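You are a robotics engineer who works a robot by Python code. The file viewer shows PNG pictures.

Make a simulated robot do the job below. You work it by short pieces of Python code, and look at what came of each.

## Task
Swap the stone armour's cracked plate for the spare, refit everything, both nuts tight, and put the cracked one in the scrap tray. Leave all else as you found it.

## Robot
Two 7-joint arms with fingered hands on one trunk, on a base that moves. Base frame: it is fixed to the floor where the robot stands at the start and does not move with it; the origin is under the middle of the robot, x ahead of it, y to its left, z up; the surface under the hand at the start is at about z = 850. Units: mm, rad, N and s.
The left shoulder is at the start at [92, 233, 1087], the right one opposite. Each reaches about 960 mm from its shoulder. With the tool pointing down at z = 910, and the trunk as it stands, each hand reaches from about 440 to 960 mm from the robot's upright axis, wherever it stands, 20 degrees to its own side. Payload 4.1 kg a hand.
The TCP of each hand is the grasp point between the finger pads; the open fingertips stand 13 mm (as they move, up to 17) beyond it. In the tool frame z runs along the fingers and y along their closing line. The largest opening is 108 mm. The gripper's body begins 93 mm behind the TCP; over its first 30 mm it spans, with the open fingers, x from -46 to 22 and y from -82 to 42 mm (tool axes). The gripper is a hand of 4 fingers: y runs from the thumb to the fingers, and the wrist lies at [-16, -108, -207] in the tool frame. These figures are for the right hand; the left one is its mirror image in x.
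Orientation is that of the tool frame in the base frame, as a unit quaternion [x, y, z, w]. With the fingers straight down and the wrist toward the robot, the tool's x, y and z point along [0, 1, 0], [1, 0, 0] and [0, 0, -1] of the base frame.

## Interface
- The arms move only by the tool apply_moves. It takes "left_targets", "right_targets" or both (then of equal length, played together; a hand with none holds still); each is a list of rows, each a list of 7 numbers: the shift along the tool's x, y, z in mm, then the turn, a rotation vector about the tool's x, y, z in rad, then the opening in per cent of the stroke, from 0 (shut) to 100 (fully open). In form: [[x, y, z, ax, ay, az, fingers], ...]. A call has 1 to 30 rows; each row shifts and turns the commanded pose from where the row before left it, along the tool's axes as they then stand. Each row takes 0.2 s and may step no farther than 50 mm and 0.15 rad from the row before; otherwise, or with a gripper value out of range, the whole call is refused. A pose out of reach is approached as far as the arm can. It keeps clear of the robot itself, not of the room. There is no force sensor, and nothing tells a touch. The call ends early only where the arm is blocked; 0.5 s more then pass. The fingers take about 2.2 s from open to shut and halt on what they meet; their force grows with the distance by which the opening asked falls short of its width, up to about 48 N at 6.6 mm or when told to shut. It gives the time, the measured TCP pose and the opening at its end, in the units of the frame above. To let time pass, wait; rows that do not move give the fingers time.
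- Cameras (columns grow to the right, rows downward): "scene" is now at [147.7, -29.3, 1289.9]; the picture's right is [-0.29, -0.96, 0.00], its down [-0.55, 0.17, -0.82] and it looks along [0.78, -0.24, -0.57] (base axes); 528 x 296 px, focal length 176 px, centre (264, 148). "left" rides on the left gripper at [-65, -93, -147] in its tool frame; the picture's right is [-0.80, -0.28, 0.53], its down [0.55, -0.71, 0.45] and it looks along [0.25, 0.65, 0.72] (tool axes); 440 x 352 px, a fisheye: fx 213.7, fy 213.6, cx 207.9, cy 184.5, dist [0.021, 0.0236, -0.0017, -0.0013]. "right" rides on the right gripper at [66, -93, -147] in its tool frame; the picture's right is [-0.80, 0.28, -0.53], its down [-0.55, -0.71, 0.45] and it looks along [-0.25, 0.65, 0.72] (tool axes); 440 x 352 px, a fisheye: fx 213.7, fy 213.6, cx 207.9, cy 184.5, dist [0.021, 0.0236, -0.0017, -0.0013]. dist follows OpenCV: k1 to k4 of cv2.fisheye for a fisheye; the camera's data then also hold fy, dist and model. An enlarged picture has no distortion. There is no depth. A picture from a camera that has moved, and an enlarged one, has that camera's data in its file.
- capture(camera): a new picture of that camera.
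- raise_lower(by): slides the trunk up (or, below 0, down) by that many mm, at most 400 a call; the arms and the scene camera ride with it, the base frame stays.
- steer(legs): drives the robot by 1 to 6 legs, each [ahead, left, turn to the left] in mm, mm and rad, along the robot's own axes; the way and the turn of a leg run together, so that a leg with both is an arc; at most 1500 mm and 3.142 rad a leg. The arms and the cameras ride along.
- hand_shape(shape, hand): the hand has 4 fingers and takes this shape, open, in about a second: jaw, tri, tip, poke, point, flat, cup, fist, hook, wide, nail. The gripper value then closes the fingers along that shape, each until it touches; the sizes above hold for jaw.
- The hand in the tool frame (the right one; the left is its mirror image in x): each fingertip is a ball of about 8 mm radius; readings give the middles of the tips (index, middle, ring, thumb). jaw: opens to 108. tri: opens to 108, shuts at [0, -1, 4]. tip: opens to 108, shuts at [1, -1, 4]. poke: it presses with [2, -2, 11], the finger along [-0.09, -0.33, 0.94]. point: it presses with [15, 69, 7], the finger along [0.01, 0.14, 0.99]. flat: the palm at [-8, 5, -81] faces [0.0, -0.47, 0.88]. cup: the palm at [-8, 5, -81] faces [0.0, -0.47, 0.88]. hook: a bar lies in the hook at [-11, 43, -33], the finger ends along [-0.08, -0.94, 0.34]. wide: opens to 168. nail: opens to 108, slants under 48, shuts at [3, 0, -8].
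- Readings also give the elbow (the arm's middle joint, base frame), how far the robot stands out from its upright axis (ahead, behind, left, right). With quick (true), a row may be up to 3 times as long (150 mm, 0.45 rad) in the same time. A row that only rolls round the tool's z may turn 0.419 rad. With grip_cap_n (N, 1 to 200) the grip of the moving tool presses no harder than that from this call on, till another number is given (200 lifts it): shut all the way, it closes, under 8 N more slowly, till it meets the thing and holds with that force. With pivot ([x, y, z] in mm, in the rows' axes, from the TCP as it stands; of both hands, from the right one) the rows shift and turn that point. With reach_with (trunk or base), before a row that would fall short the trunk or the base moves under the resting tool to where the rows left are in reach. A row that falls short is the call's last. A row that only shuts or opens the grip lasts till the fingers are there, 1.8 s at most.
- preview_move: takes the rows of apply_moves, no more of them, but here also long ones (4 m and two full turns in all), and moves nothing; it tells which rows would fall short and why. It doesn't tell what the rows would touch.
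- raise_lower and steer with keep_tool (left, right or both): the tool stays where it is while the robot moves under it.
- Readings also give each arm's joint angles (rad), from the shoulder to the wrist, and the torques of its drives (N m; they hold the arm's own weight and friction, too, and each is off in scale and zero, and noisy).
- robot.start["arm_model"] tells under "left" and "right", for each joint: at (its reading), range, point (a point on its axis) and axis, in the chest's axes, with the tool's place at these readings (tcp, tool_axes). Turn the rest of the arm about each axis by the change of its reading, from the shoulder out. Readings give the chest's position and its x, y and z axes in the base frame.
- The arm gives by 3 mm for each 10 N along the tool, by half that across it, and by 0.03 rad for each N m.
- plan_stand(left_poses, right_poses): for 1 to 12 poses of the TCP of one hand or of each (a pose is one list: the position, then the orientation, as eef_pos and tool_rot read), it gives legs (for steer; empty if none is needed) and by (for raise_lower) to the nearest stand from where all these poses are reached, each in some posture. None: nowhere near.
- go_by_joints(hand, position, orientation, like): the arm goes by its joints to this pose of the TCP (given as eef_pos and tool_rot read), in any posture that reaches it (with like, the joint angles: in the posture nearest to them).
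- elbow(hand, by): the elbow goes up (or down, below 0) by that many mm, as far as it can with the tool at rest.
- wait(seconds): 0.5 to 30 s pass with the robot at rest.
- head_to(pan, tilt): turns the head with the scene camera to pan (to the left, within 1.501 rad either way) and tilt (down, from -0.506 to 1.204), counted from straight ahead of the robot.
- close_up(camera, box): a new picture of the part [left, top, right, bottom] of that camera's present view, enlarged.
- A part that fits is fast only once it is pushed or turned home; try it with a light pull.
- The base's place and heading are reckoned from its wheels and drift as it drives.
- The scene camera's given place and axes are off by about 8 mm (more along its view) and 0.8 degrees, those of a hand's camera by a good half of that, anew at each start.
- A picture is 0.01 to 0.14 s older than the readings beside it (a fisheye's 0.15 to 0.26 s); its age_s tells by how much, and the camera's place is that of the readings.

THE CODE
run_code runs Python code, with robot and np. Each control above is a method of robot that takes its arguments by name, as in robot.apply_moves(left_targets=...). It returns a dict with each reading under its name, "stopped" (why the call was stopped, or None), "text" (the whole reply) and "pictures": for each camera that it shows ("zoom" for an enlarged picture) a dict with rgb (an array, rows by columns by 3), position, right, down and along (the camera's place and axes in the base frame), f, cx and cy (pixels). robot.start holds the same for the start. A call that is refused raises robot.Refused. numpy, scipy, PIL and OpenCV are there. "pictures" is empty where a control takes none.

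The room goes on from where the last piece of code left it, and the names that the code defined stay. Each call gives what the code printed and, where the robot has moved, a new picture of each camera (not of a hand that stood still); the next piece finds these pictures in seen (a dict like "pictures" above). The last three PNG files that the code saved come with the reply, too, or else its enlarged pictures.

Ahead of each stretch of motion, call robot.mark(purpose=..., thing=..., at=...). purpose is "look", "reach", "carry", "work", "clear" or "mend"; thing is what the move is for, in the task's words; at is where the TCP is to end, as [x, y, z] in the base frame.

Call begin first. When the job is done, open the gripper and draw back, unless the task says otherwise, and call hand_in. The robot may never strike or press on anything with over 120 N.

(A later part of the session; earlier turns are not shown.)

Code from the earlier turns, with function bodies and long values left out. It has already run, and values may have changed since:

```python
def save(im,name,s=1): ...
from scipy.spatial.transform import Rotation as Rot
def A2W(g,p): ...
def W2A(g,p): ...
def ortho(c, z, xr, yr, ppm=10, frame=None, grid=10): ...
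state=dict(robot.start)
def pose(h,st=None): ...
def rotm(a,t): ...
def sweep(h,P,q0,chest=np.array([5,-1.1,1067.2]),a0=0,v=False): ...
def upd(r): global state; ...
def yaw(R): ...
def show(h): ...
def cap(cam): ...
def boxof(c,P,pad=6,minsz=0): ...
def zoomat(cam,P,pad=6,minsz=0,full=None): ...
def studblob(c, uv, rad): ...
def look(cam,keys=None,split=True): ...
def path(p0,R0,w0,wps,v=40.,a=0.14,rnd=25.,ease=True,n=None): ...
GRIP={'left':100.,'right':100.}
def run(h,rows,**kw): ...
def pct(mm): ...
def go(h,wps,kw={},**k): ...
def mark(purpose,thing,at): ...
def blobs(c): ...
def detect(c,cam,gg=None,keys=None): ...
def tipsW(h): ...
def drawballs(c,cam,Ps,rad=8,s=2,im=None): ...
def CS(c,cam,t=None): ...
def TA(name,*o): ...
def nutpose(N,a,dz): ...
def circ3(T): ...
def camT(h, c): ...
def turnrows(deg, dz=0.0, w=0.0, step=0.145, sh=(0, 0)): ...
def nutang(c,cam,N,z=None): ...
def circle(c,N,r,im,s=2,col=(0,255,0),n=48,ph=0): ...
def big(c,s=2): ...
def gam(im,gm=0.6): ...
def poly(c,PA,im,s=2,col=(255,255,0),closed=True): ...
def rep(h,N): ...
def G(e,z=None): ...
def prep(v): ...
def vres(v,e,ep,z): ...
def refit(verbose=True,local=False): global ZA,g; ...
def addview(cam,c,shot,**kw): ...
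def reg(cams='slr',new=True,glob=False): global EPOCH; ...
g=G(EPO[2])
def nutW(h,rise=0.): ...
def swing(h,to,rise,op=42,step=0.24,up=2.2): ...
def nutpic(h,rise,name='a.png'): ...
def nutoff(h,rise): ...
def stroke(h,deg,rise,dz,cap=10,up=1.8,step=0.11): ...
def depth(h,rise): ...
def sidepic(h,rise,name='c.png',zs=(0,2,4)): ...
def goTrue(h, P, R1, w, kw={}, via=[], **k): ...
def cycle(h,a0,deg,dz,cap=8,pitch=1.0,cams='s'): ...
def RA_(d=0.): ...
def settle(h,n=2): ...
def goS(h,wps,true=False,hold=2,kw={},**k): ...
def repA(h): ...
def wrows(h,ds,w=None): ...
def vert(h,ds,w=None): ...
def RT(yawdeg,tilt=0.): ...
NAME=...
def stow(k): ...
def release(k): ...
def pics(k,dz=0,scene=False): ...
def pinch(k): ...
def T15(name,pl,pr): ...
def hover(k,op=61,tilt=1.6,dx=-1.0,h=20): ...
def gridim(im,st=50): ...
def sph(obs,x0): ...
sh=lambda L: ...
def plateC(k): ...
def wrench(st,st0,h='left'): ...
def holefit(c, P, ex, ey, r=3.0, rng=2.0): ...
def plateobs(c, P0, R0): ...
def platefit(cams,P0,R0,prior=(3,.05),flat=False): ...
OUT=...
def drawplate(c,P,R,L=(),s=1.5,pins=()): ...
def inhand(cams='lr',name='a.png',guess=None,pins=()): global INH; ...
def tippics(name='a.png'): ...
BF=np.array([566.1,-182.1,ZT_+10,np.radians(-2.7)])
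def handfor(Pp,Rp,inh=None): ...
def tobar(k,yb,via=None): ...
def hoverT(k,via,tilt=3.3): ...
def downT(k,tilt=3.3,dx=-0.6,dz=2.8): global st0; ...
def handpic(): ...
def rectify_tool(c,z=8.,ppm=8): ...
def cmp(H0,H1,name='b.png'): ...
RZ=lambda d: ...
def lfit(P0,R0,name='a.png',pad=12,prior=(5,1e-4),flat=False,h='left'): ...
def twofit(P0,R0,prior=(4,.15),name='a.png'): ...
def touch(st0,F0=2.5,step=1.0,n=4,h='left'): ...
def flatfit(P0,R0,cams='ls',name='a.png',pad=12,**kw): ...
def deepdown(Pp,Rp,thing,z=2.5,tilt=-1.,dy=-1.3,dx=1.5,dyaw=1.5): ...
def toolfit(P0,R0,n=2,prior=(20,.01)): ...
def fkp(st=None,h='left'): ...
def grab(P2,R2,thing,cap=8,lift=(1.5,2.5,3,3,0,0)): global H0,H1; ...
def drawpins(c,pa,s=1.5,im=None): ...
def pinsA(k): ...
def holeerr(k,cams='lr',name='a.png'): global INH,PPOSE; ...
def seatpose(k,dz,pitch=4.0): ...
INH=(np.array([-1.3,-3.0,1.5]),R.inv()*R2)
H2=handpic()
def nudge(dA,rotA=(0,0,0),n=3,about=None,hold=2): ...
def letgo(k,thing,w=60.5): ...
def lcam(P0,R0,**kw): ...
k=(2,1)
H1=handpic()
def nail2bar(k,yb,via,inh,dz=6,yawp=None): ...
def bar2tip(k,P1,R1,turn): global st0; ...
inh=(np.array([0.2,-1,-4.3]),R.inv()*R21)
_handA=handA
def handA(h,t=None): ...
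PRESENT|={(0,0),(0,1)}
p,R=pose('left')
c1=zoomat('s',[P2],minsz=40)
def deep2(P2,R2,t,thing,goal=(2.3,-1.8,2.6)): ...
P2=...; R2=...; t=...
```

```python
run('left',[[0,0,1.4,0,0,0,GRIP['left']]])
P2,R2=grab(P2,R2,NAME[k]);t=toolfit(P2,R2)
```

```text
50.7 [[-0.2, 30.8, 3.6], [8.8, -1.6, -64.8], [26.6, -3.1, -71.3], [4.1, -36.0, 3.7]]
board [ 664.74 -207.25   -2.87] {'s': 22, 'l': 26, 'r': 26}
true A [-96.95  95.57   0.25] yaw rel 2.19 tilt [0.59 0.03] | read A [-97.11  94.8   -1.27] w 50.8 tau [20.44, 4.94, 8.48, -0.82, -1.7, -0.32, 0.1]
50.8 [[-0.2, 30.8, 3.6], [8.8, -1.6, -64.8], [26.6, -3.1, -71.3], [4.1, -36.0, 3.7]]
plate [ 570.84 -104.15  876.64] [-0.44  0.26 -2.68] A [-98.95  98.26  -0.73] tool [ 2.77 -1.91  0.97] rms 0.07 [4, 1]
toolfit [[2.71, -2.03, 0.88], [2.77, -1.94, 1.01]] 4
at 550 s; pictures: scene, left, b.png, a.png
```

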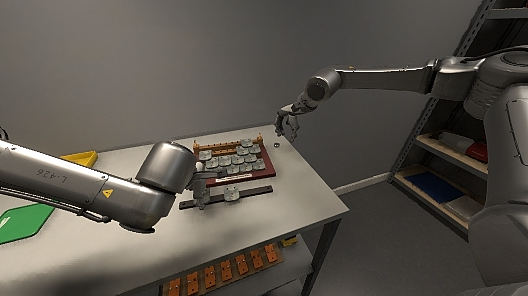

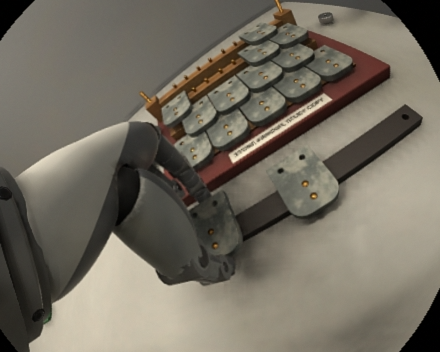

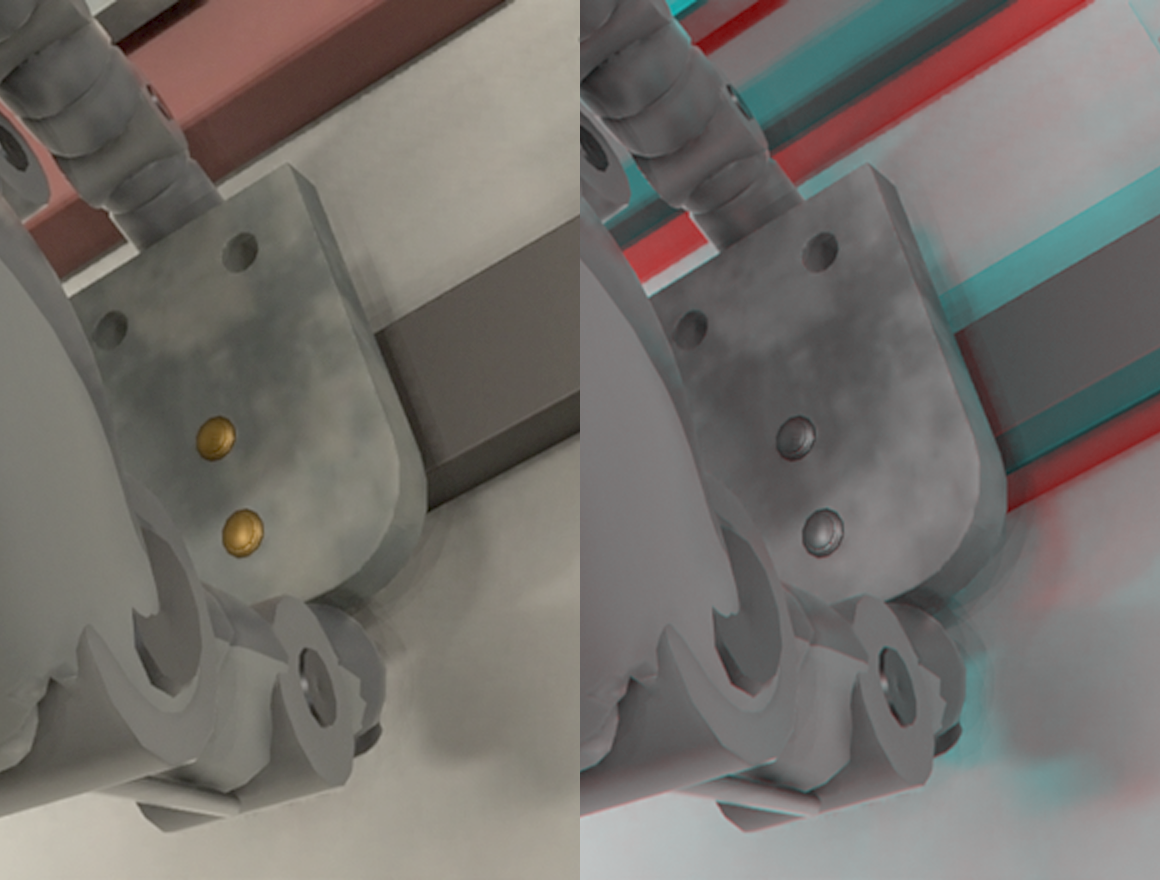

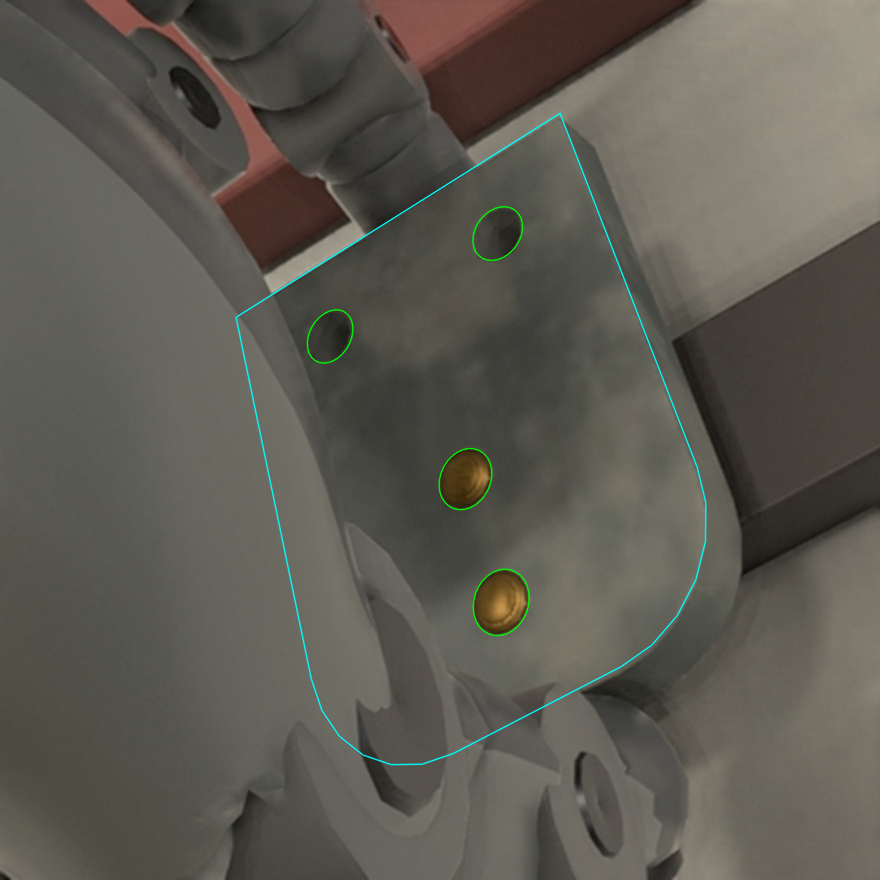

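```python
def toslot(k,t,R2,via,pitch=4.5,dz=7):
    global INH,H2
    p,R=handA('left');INH=(np.array(t),R.inv()*R2)
    P,R1=seatpose(k,dz,pitch);pA=W2A(g,P);mark('carry',NAME[k],P+[0,0,-dz-4]);print('hover',pA)
    goS('left',via(pA,R,R1)+[(A2W(g,pA+[-3,0,14]),R1,0),(P+[0,0,6],R1,0),(P,R1,0)],true=True,v=16,rnd=15,hold=2)
    H2=handpic();cmp(H1,H2);return holeerr(k)
e,eA=toslot(k,t,R2,lambda pA,R,R1:[(A2W(g,(-88,92,24)),R,0),(A2W(g,(0,62,44)),R1,0)])
m=e.mean(0)
if np.abs(m[:2]).max()<4 and m[2]>4:
    nudge([-m[0],-m[1],-(m[2]-2.6)],[-eA[0]*0.8,0,-eA[2]*.8]);e,eA=holeerr(k,name='c.png');st0=state
```

```text
hover [83.27 43.32 32.29]
board [ 664.55 -207.24   -2.91] {'s': 26, 'l': 24, 'r': 25}
hole-pin [[0.44, 0.49, 6.85], [0.52, 0.49, 6.63]] rpy [0.57 3.61 0.24] centre-seat [ 0.77  0.34 14.81] inh [ 4.6  -1.36  2.66] rms 0.18 [4, 4] w 50.8
board [ 664.71 -206.93   -2.9 ] {'s': 26, 'l': 24, 'r': 25}
hole-pin [[-0.46, -0.31, 3.81], [-0.33, -0.31, 3.52]] rpy [0.75 3.92 0.39] centre-seat [-0.05 -0.54 11.83] inh [ 3.46 -2.17  0.62] rms 0.24 [4, 4] w 50.8
at 555 s; pictures: scene, left, b.png, a.png, c.png
```

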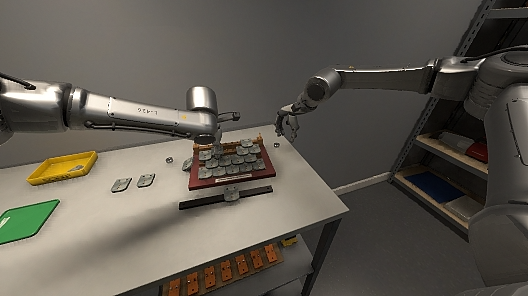

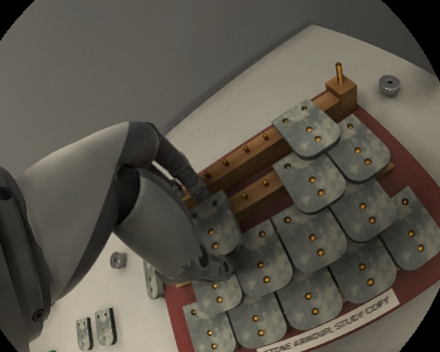

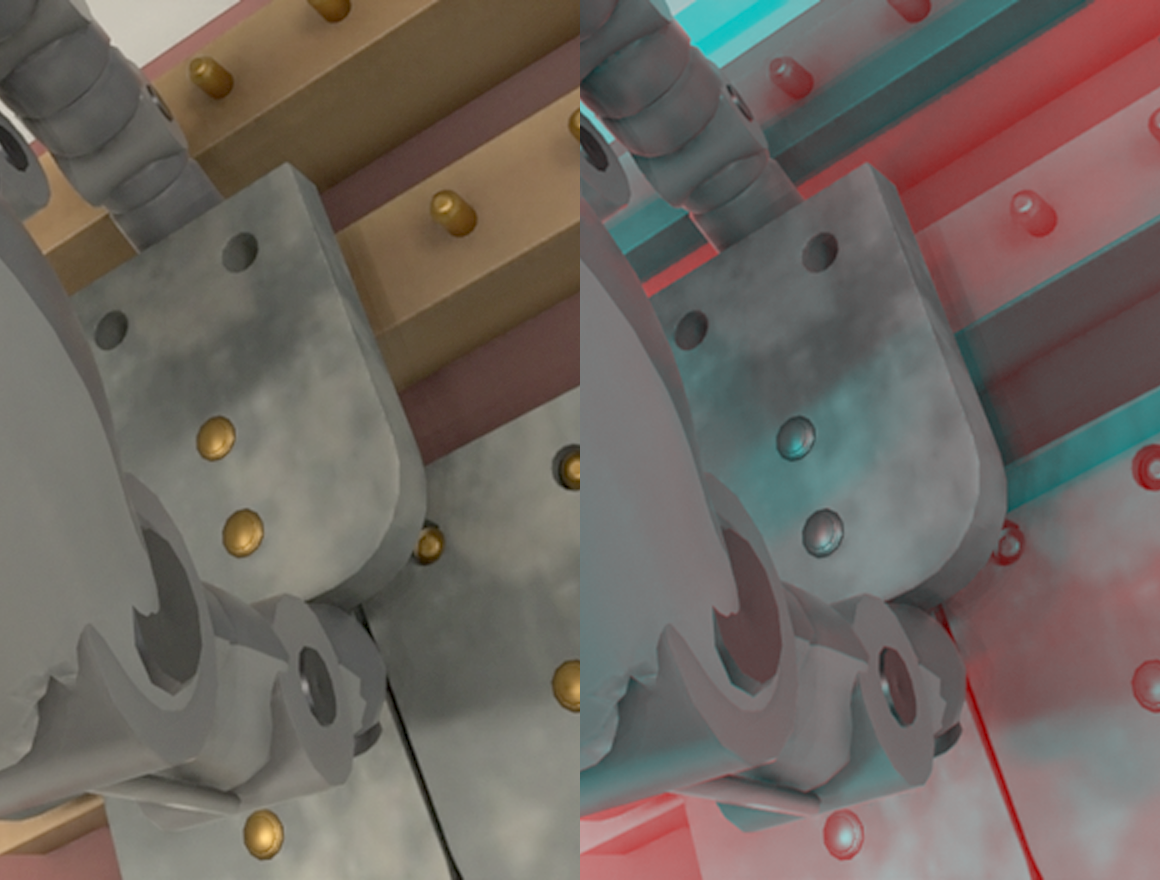

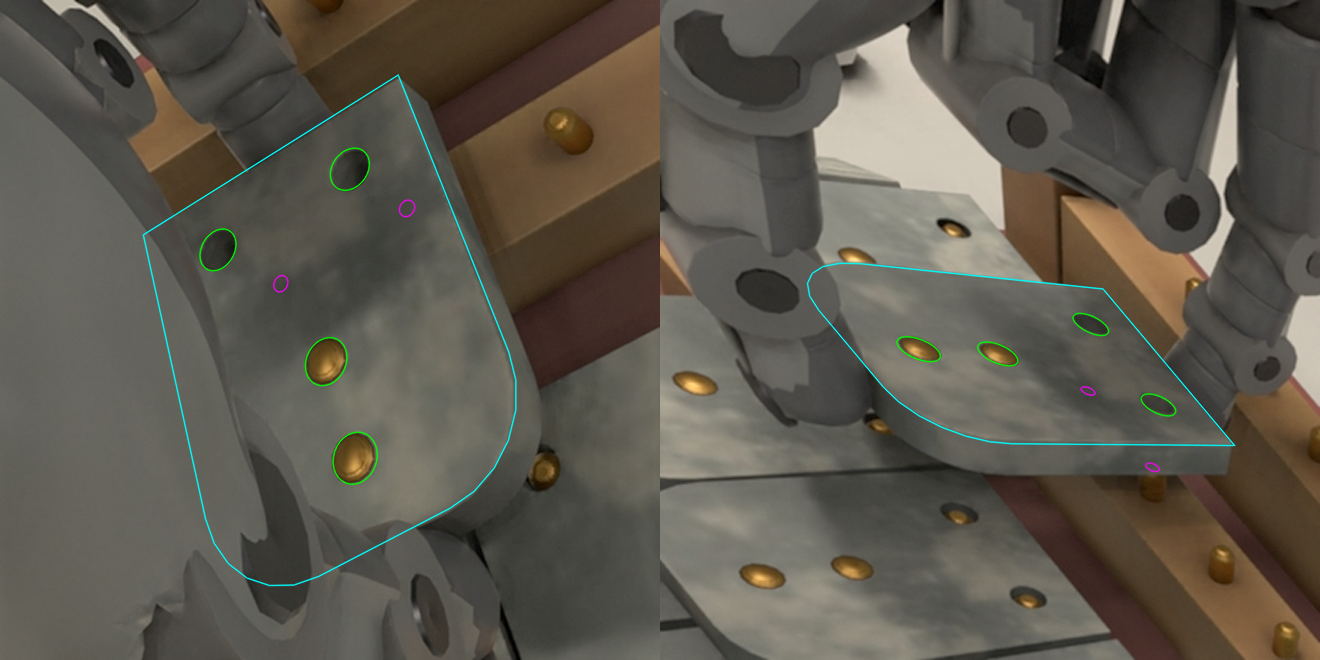

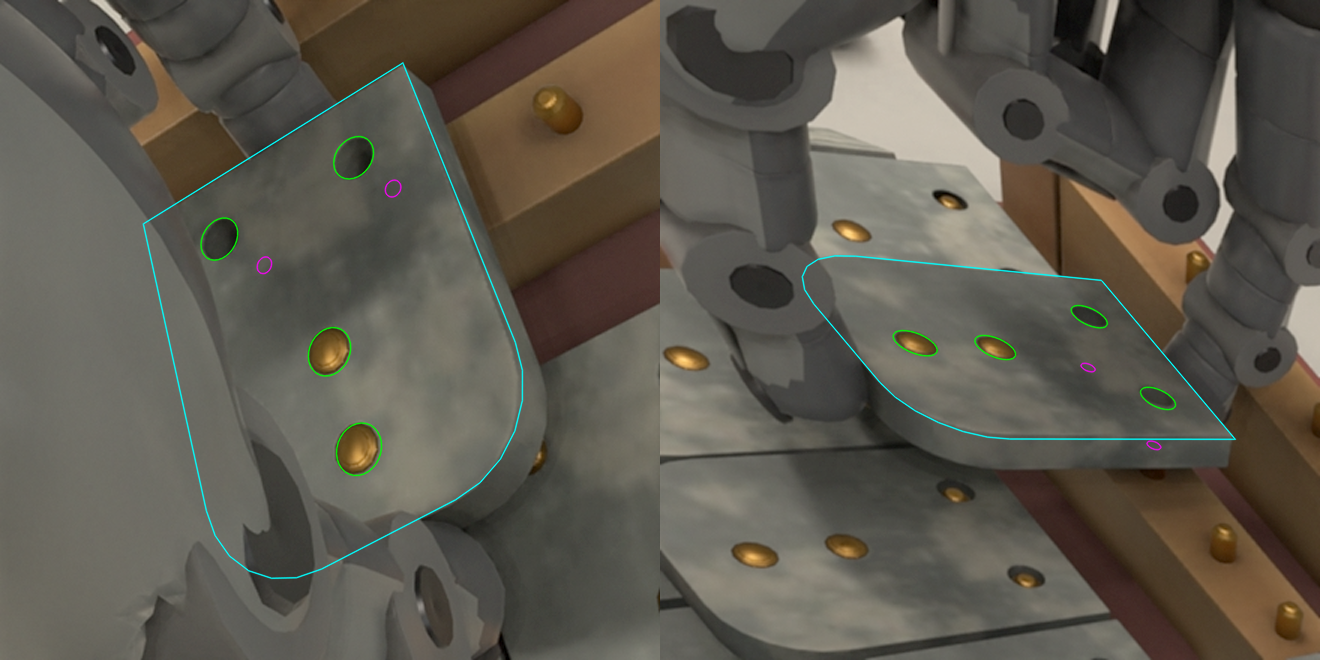

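```python
def insert(k,e):
    m=e.mean(0);nudge([-m[0]*.8,-m[1]*.8,-(m[2]+4.8)],n=6);e,eA=holeerr(k,name='c.png');print(wrench(state,st0)[2])
    ok=e[:,2].max()<-2.8 and np.abs(e[:,:2]).max()<1.1
    if ok:letgo(k,NAME[k])
    return ok
ok=insert(k,e);print(ok)
```

```text
board [ 664.25 -206.73   -2.87] {'s': 26, 'l': 24, 'r': 25}
hole-pin [[0.53, -0.35, -0.78], [0.1, -0.02, -4.57]] rpy [ 9.94  2.71 -0.67] centre-seat [ 0.44 -1.35  4.99] inh [ 2.4  -2.34  0.89] rms 0.08 [4, 4] w 50.4
(0, array([ 1.6,  0.5, -2.5]), 0.88)
False
at 557 s; pictures: scene, left, c.png
```

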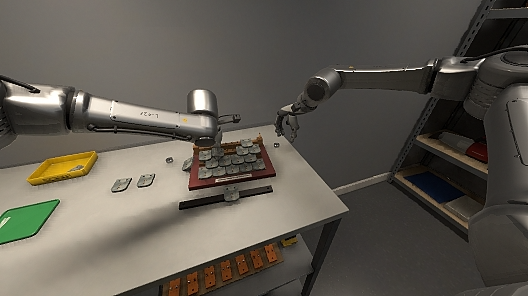

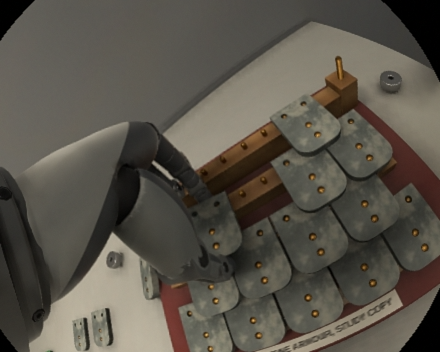

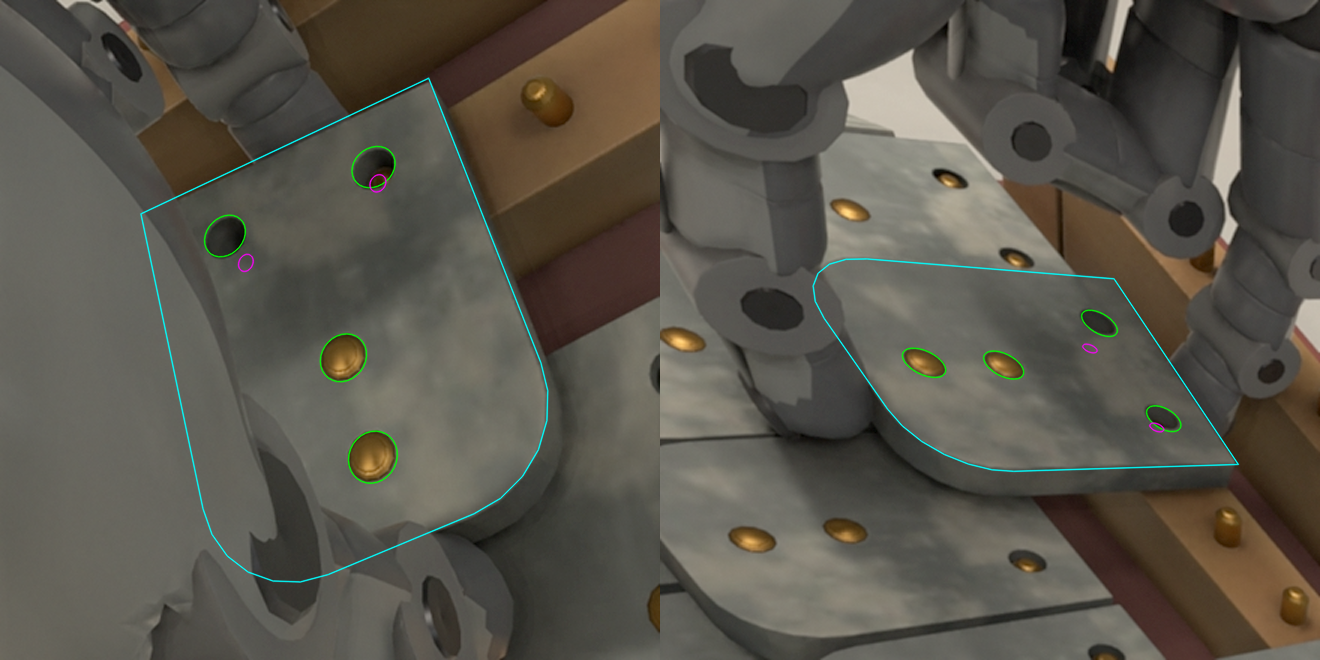

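```python
nudge([-0.8,0.3,-0.3],[-7,0,0.8],n=4,about=PPOSE[0]+PPOSE[1].apply([18.9,-4,-6]));e,eA=holeerr(k,name='c.png');print(wrench(state,st0)[2])
```

```text
board [ 664.38 -206.71   -2.9 ] {'s': 26, 'l': 24, 'r': 25}
hole-pin [[0.01, -0.1, -4.27], [-0.21, -0.09, -3.77]] rpy [-1.31  3.51 -0.65] centre-seat [0.18 0.3  4.02] inh [ 3.28 -1.35  1.64] rms 0.16 [4, 4] w 50.3
(0, array([-0.4,  0. , -3. ]), 0.6)
at 558 s; pictures: scene, left, c.png
```

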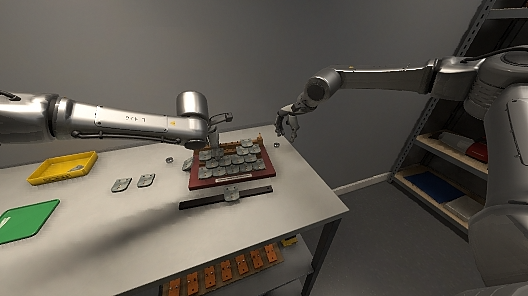

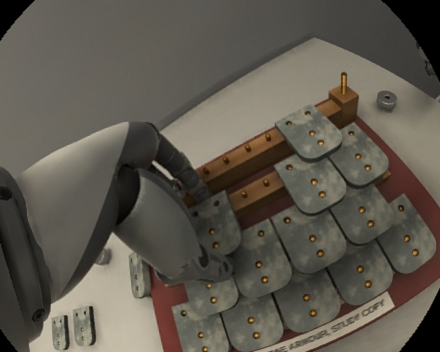

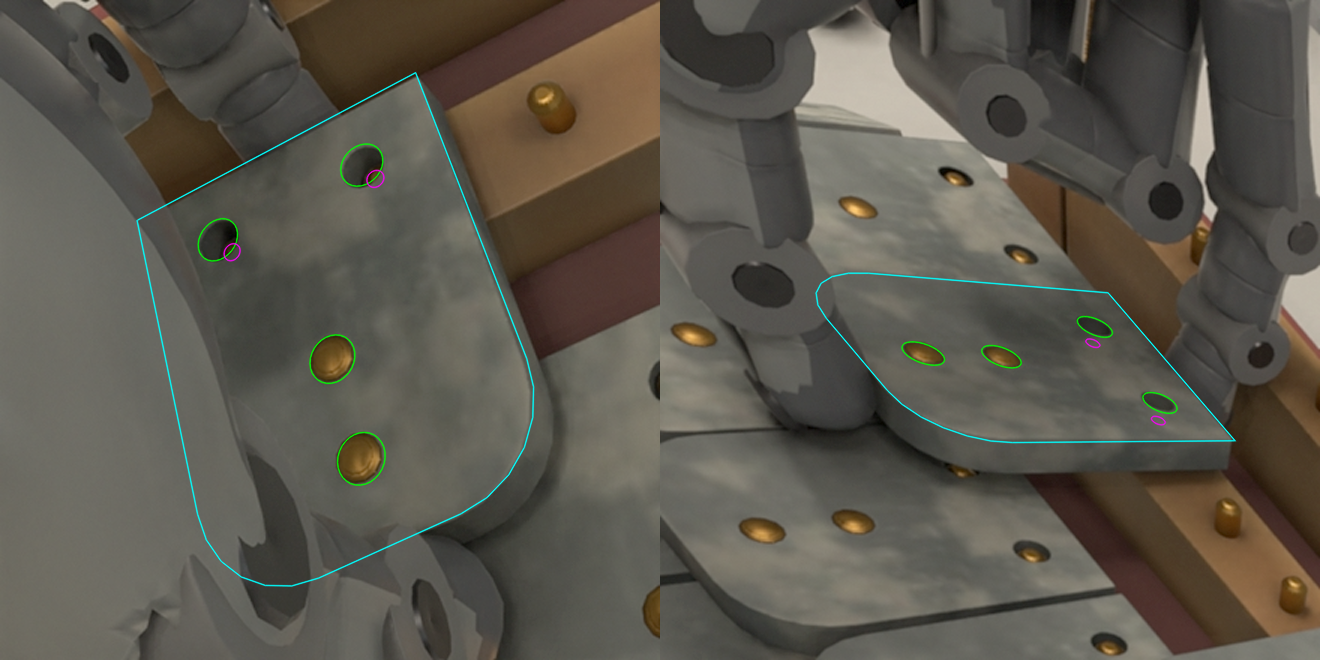

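```python
letgo(k,NAME[k])
P22=A2W(BF,(1,-12,8));R22=Rot.from_euler('z',BF[3]);c=CS(zoomat('s',P22+R22.apply(OUT),pad=8),'s');P22,R22,O,rms=platefit([c],P22,R22,flat=True);print(W2A(BF,P22),R22.as_euler('xyz',degrees=True),rms,len(O[0][1]))
```

```text
board [ 664.47 -206.55   -2.86] {'s': 26, 'l': 23, 'r': 25}
centre-seat [-0.08 -0.41  0.23] rpy [-0.57 -0.04  0.97] rms 0.26 [4, 4] 64.0
[  1. -12.   8.] [ 0.   0.  -2.7] nan 0
at 560 s; pictures: scene, left, a.png
```

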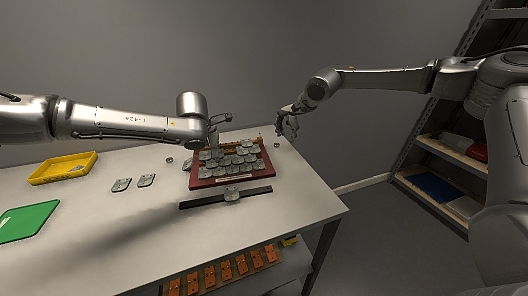

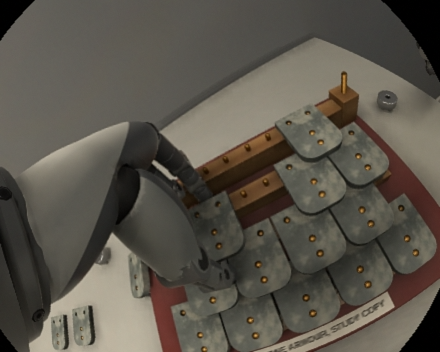

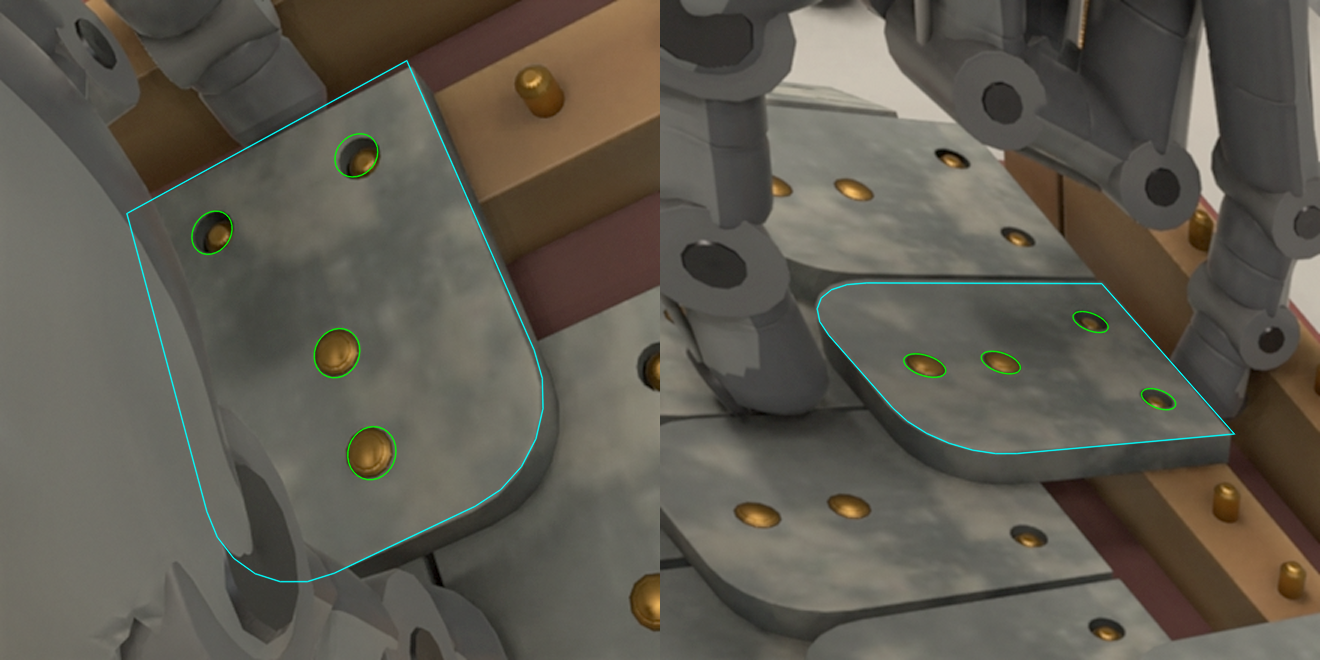

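```python
PRESENT.add((2,1))
c=CS(zoomat('s',A2W(BF,[(0,-145,0),(0,145,0)]),pad=6),'s');save(gam(ortho(c,8,(-45,45),(-150,150),ppm=4,frame=BF,grid=10),.8),'a.png')
save(gam(ortho(c,0,(-45,45),(-150,150),ppm=4,frame=BF,grid=10),.8),'b.png')
```

```text
at 560 s; pictures: a.png, b.png
```

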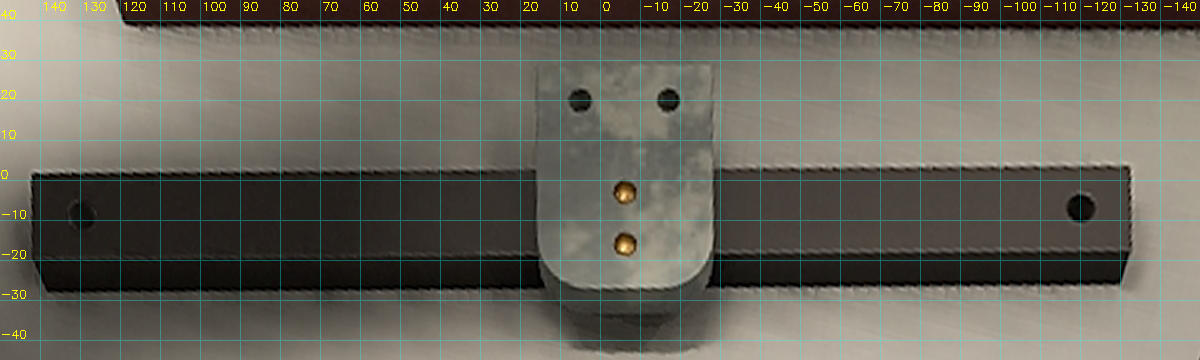

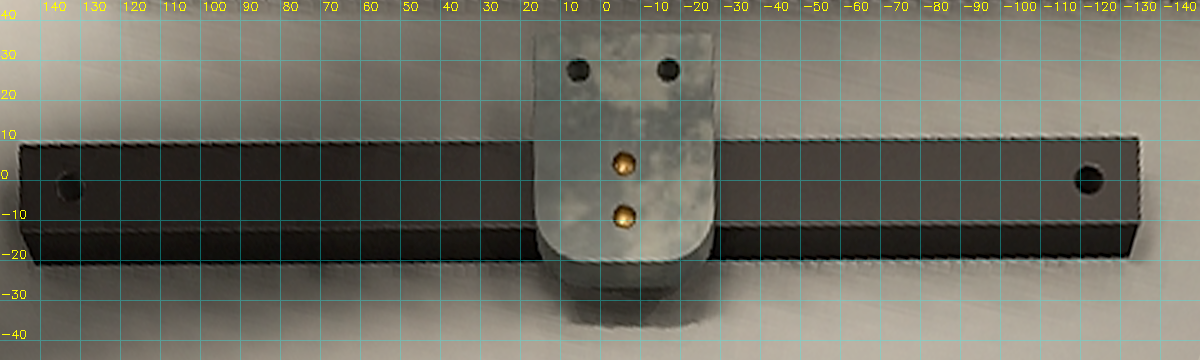

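```python
k=(2,2);P22=A2W(BF,(1.2,-6,8));BF=np.r_[A2W(BF,(-0.7,5.3,0)),BF[3]+np.radians(0.45)]
Rk=RT(-2.7+1.5,-1);Ph=P22-Rk.apply([2.3,-1.8,19]);p,R=pose('left');mark('reach',NAME[k],P22+[0,0,2.5])
goS('left',[(p+[0,0,24],R,pct(62)),(A2W(g,(-10,25,44)),Rk,pct(63)),(Ph+[6,0,26],Rk,pct(63)),(Ph+[0,0,7],Rk,pct(63)),(Ph,Rk,pct(63))],v=18,rnd=14,hold=2)
reg('slr');repA('left');P2,R2=flatfit(P22,Rot.from_euler('z',-2.7,degrees=True));t=toolfit(P2,R2)
def deep2(P2,R2,t,thing,goal=(1.8,-1.8,2.6)):
    d=t-np.array(goal)-[0,1.2,0.2];w=GRIP['left'];mark('reach',thing,P2+[0,0,2.5]);f0=fkp()
    rows=[[d[0]*a,d[1]*a,d[2]*b,0,0,0,w] for a,b in ((.5,.06),(.4,.16),(.1,.3),(0,.26),(0,.15),(0,.07),(0,0),(0,0))]
    run('left',rows);t=toolfit(P2,R2);print('fk',fkp()-f0);return t
t=deep2(P2,R2,t,NAME[k])
```

```text
board [ 664.5  -206.94   -2.9 ] {'s': 8, 'l': 18, 'r': 28}
true A [-94.03  10.07   5.67] yaw rel 1.58 tilt [ 1.22 -0.32] | read A [-94.45  10.48   5.33] w 64.8 tau [20.75, 6.71, 8.6, -1.16, -1.71, -0.25, 0.02]
plate [ 567.22 -188.88  866.57] [ 0.    0.   -2.51] A [-98.07  13.12 -10.8 ] tool [ 3.24 -4.31 16.37] rms 0.13 [4, 0]
toolfit [[3.75, -3.72, 17.64], [3.86, -3.56, 18.06]] 4
toolfit [[-0.44, 0.25, 3.44], [-0.18, 0.6, 3.99]] 4
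fk [ -2.9    2.66 -15.52]
at 565 s; pictures: scene, left, a.png
```

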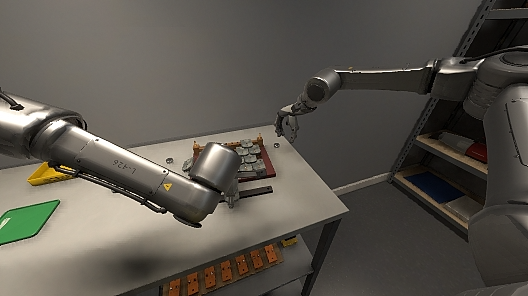

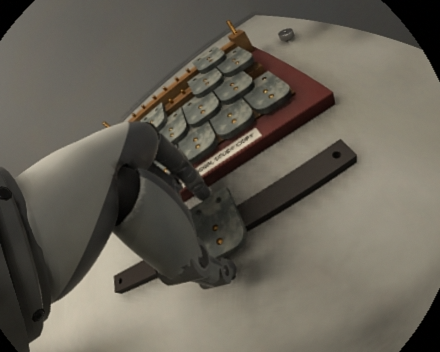

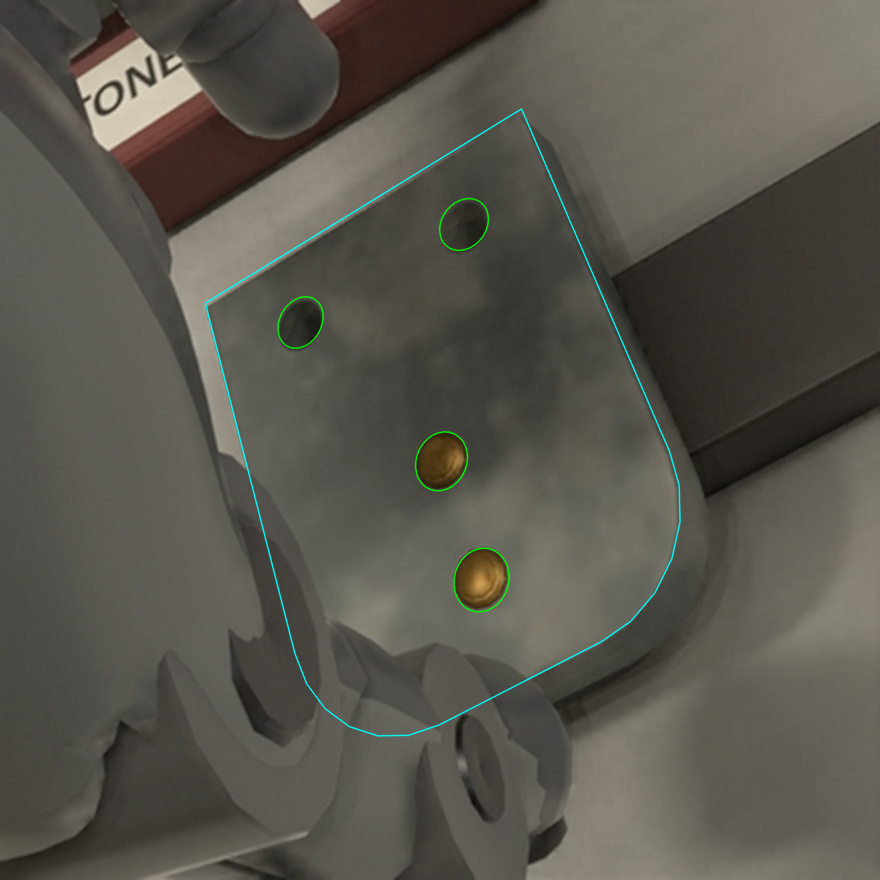

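```python
run('left',[[-1.2,1.0,0.5,0,0,0,GRIP['left']]])
P2,R2=grab(P2,R2,NAME[k]);t=toolfit(P2,R2)
if 49<state['left_width']<54 and -0.5<t[2]<4.2:
    e,eA=toslot(k,t,R2,lambda pA,R,R1:[(A2W(g,(-88,12,24)),R,0),(A2W(g,(0,4,44)),R1,0)])
    m=e.mean(0)
    if np.abs(m[:2]).max()<4 and m[2]>4:
        nudge([-m[0]*.8,-m[1]*.8,-(m[2]-1.8)],[-eA[0]*0.8,0,-eA[2]*.8]);e,eA=holeerr(k,name='c.png');st0=state
```

```text
51.1 [[0.1, 30.6, 4.7], [9.4, -2.8, -62.5], [26.9, -4.1, -70.5], [3.7, -37.5, 2.6]]
board [ 664.27 -207.15   -2.92] {'s': 9, 'l': 20, 'r': 28}
true A [-97.57  13.16  -0.12] yaw rel 1.76 tilt [ 1.23 -0.23] | read A [-97.84  12.79   0.33] w 51.1 tau [21.48, 5.97, 8.64, -1.41, -1.69, -0.39, 0.07]
51.1 [[0.1, 30.6, 4.7], [9.4, -2.8, -62.5], [26.9, -4.1, -70.5], [3.7, -37.5, 2.6]]
plate [ 566.71 -188.79  875.2 ] [ 1.5   0.69 -2.78] A [-98.37  13.38  -2.17] tool [ 0.25 -0.83  2.03] rms 0.02 [4, 0]
toolfit [[0.05, -1.11, 1.59], [0.31, -0.76, 2.2]] 4
hover [82.16 -0.1  33.35]
board [ 664.63 -207.62   -2.94] {'s': 28, 'l': 26, 'r': 26}
hole-pin [[0.57, 1.21, 6.95], [0.75, 1.21, 6.88]] rpy [0.19 3.36 0.49] centre-seat [ 0.91  1.02 14.91] inh [-0.44 -1.82  3.33] rms 0.10 [4, 4] w 51.1
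board [ 664.57 -207.45   -2.85] {'s': 28, 'l': 26, 'r': 26}
hole-pin [[0.13, -0.44, 3.16], [0.11, -0.44, 3.09]] rpy [ 0.17  3.37 -0.03] centre-seat [ 0.37 -0.45 11.12] inh [ 0.2  -1.44  0.86] rms 0.11 [4, 4] w 51.1
at 574 s; pictures: scene, left, b.png, a.png, c.png
```

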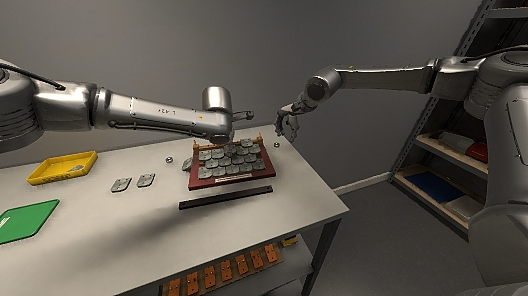

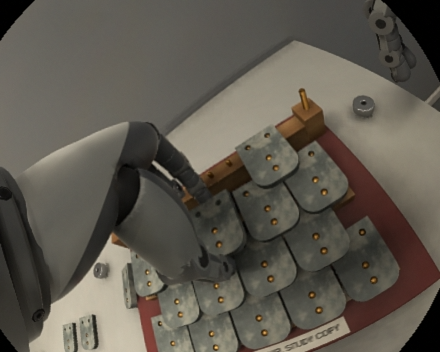

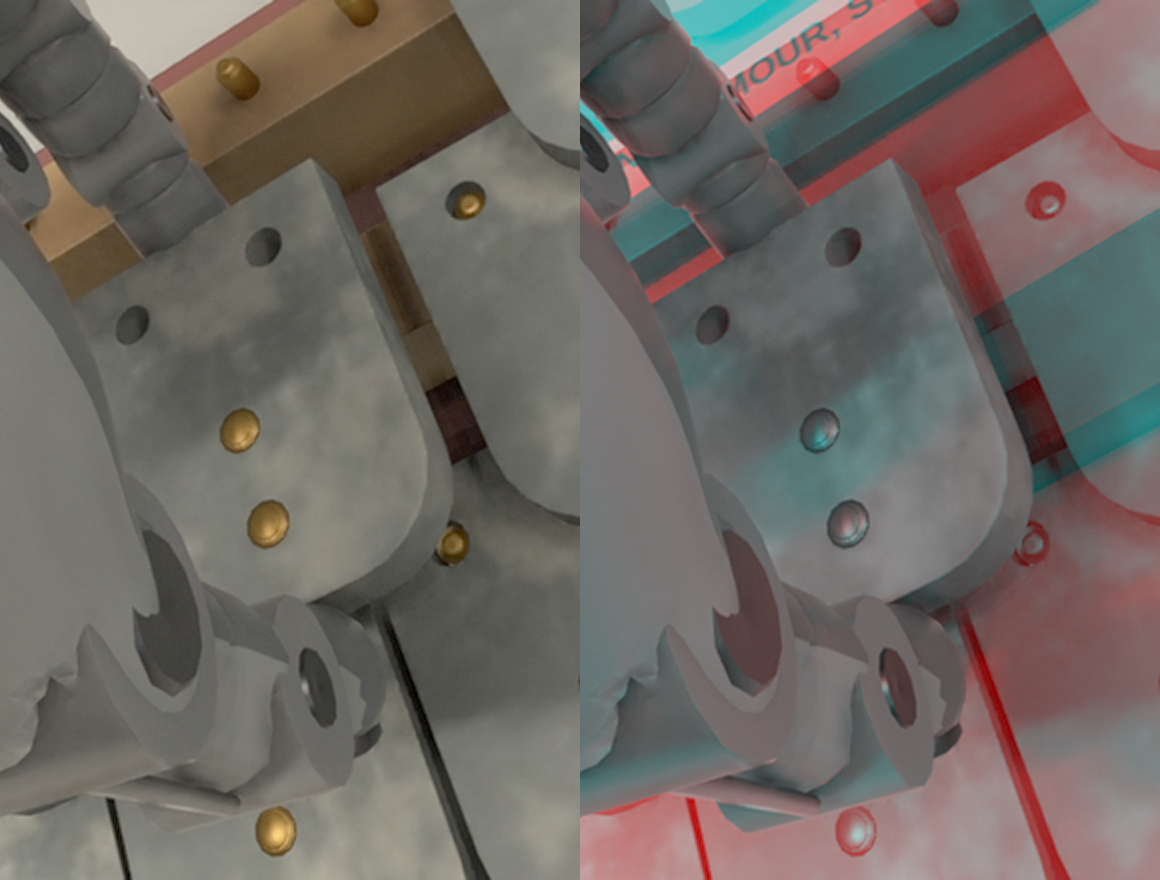

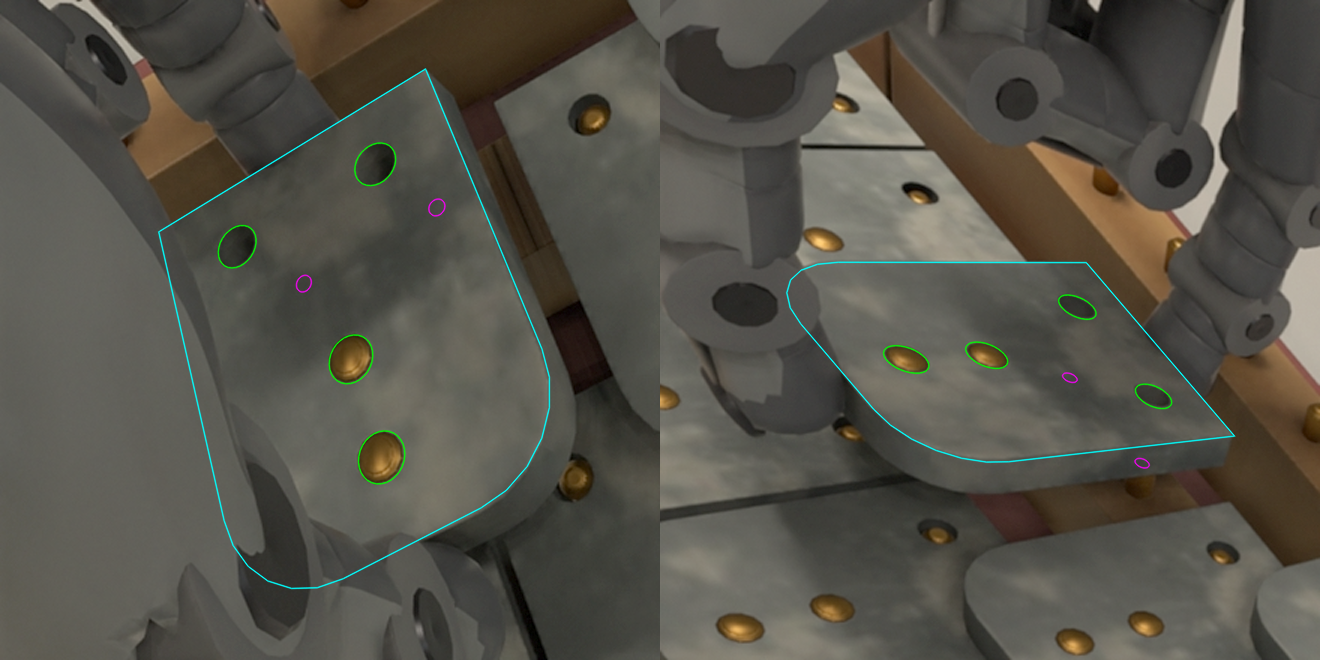

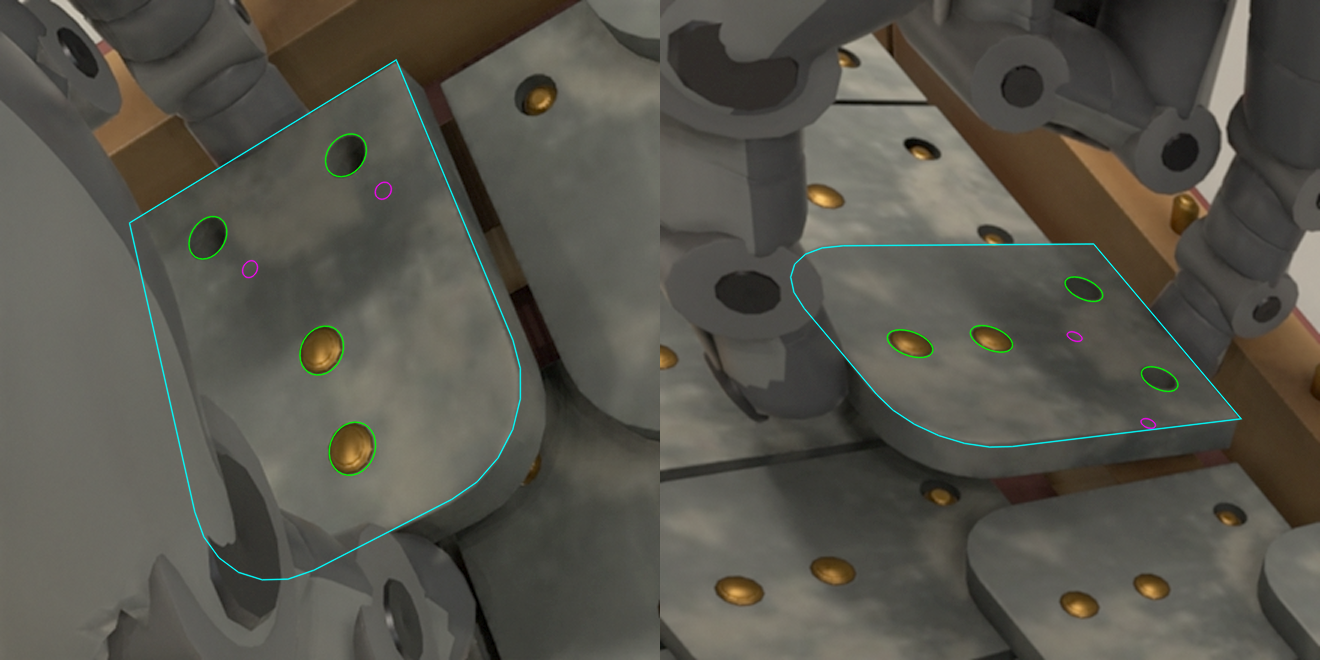

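```python
e2=e.copy();e2[:,0]+=0.35;e2[:,1]*=0.4
ok=insert(k,e2);print(ok)
```

```text
board [ 664.82 -206.89   -2.86] {'s': 28, 'l': 26, 'r': 25}
hole-pin [[-0.11, -0.63, -4.43], [-0.16, -0.63, -4.4]] rpy [-0.08  3.29 -0.14] centre-seat [ 0.1  -0.58  3.56] inh [ 0.15 -1.1   2.53] rms 0.11 [4, 4] w 51.1
(0, array([ 0.4, -0.4, -1.3]), 1.16)
board [ 664.32 -207.47   -2.87] {'s': 28, 'l': 24, 'r': 24}
centre-seat [ 0.33  0.05 -0.6 ] rpy [0.57 0.26 0.72] rms 0.17 [4, 4] 63.2
True
at 578 s; pictures: scene, left, c.png, a.png
```

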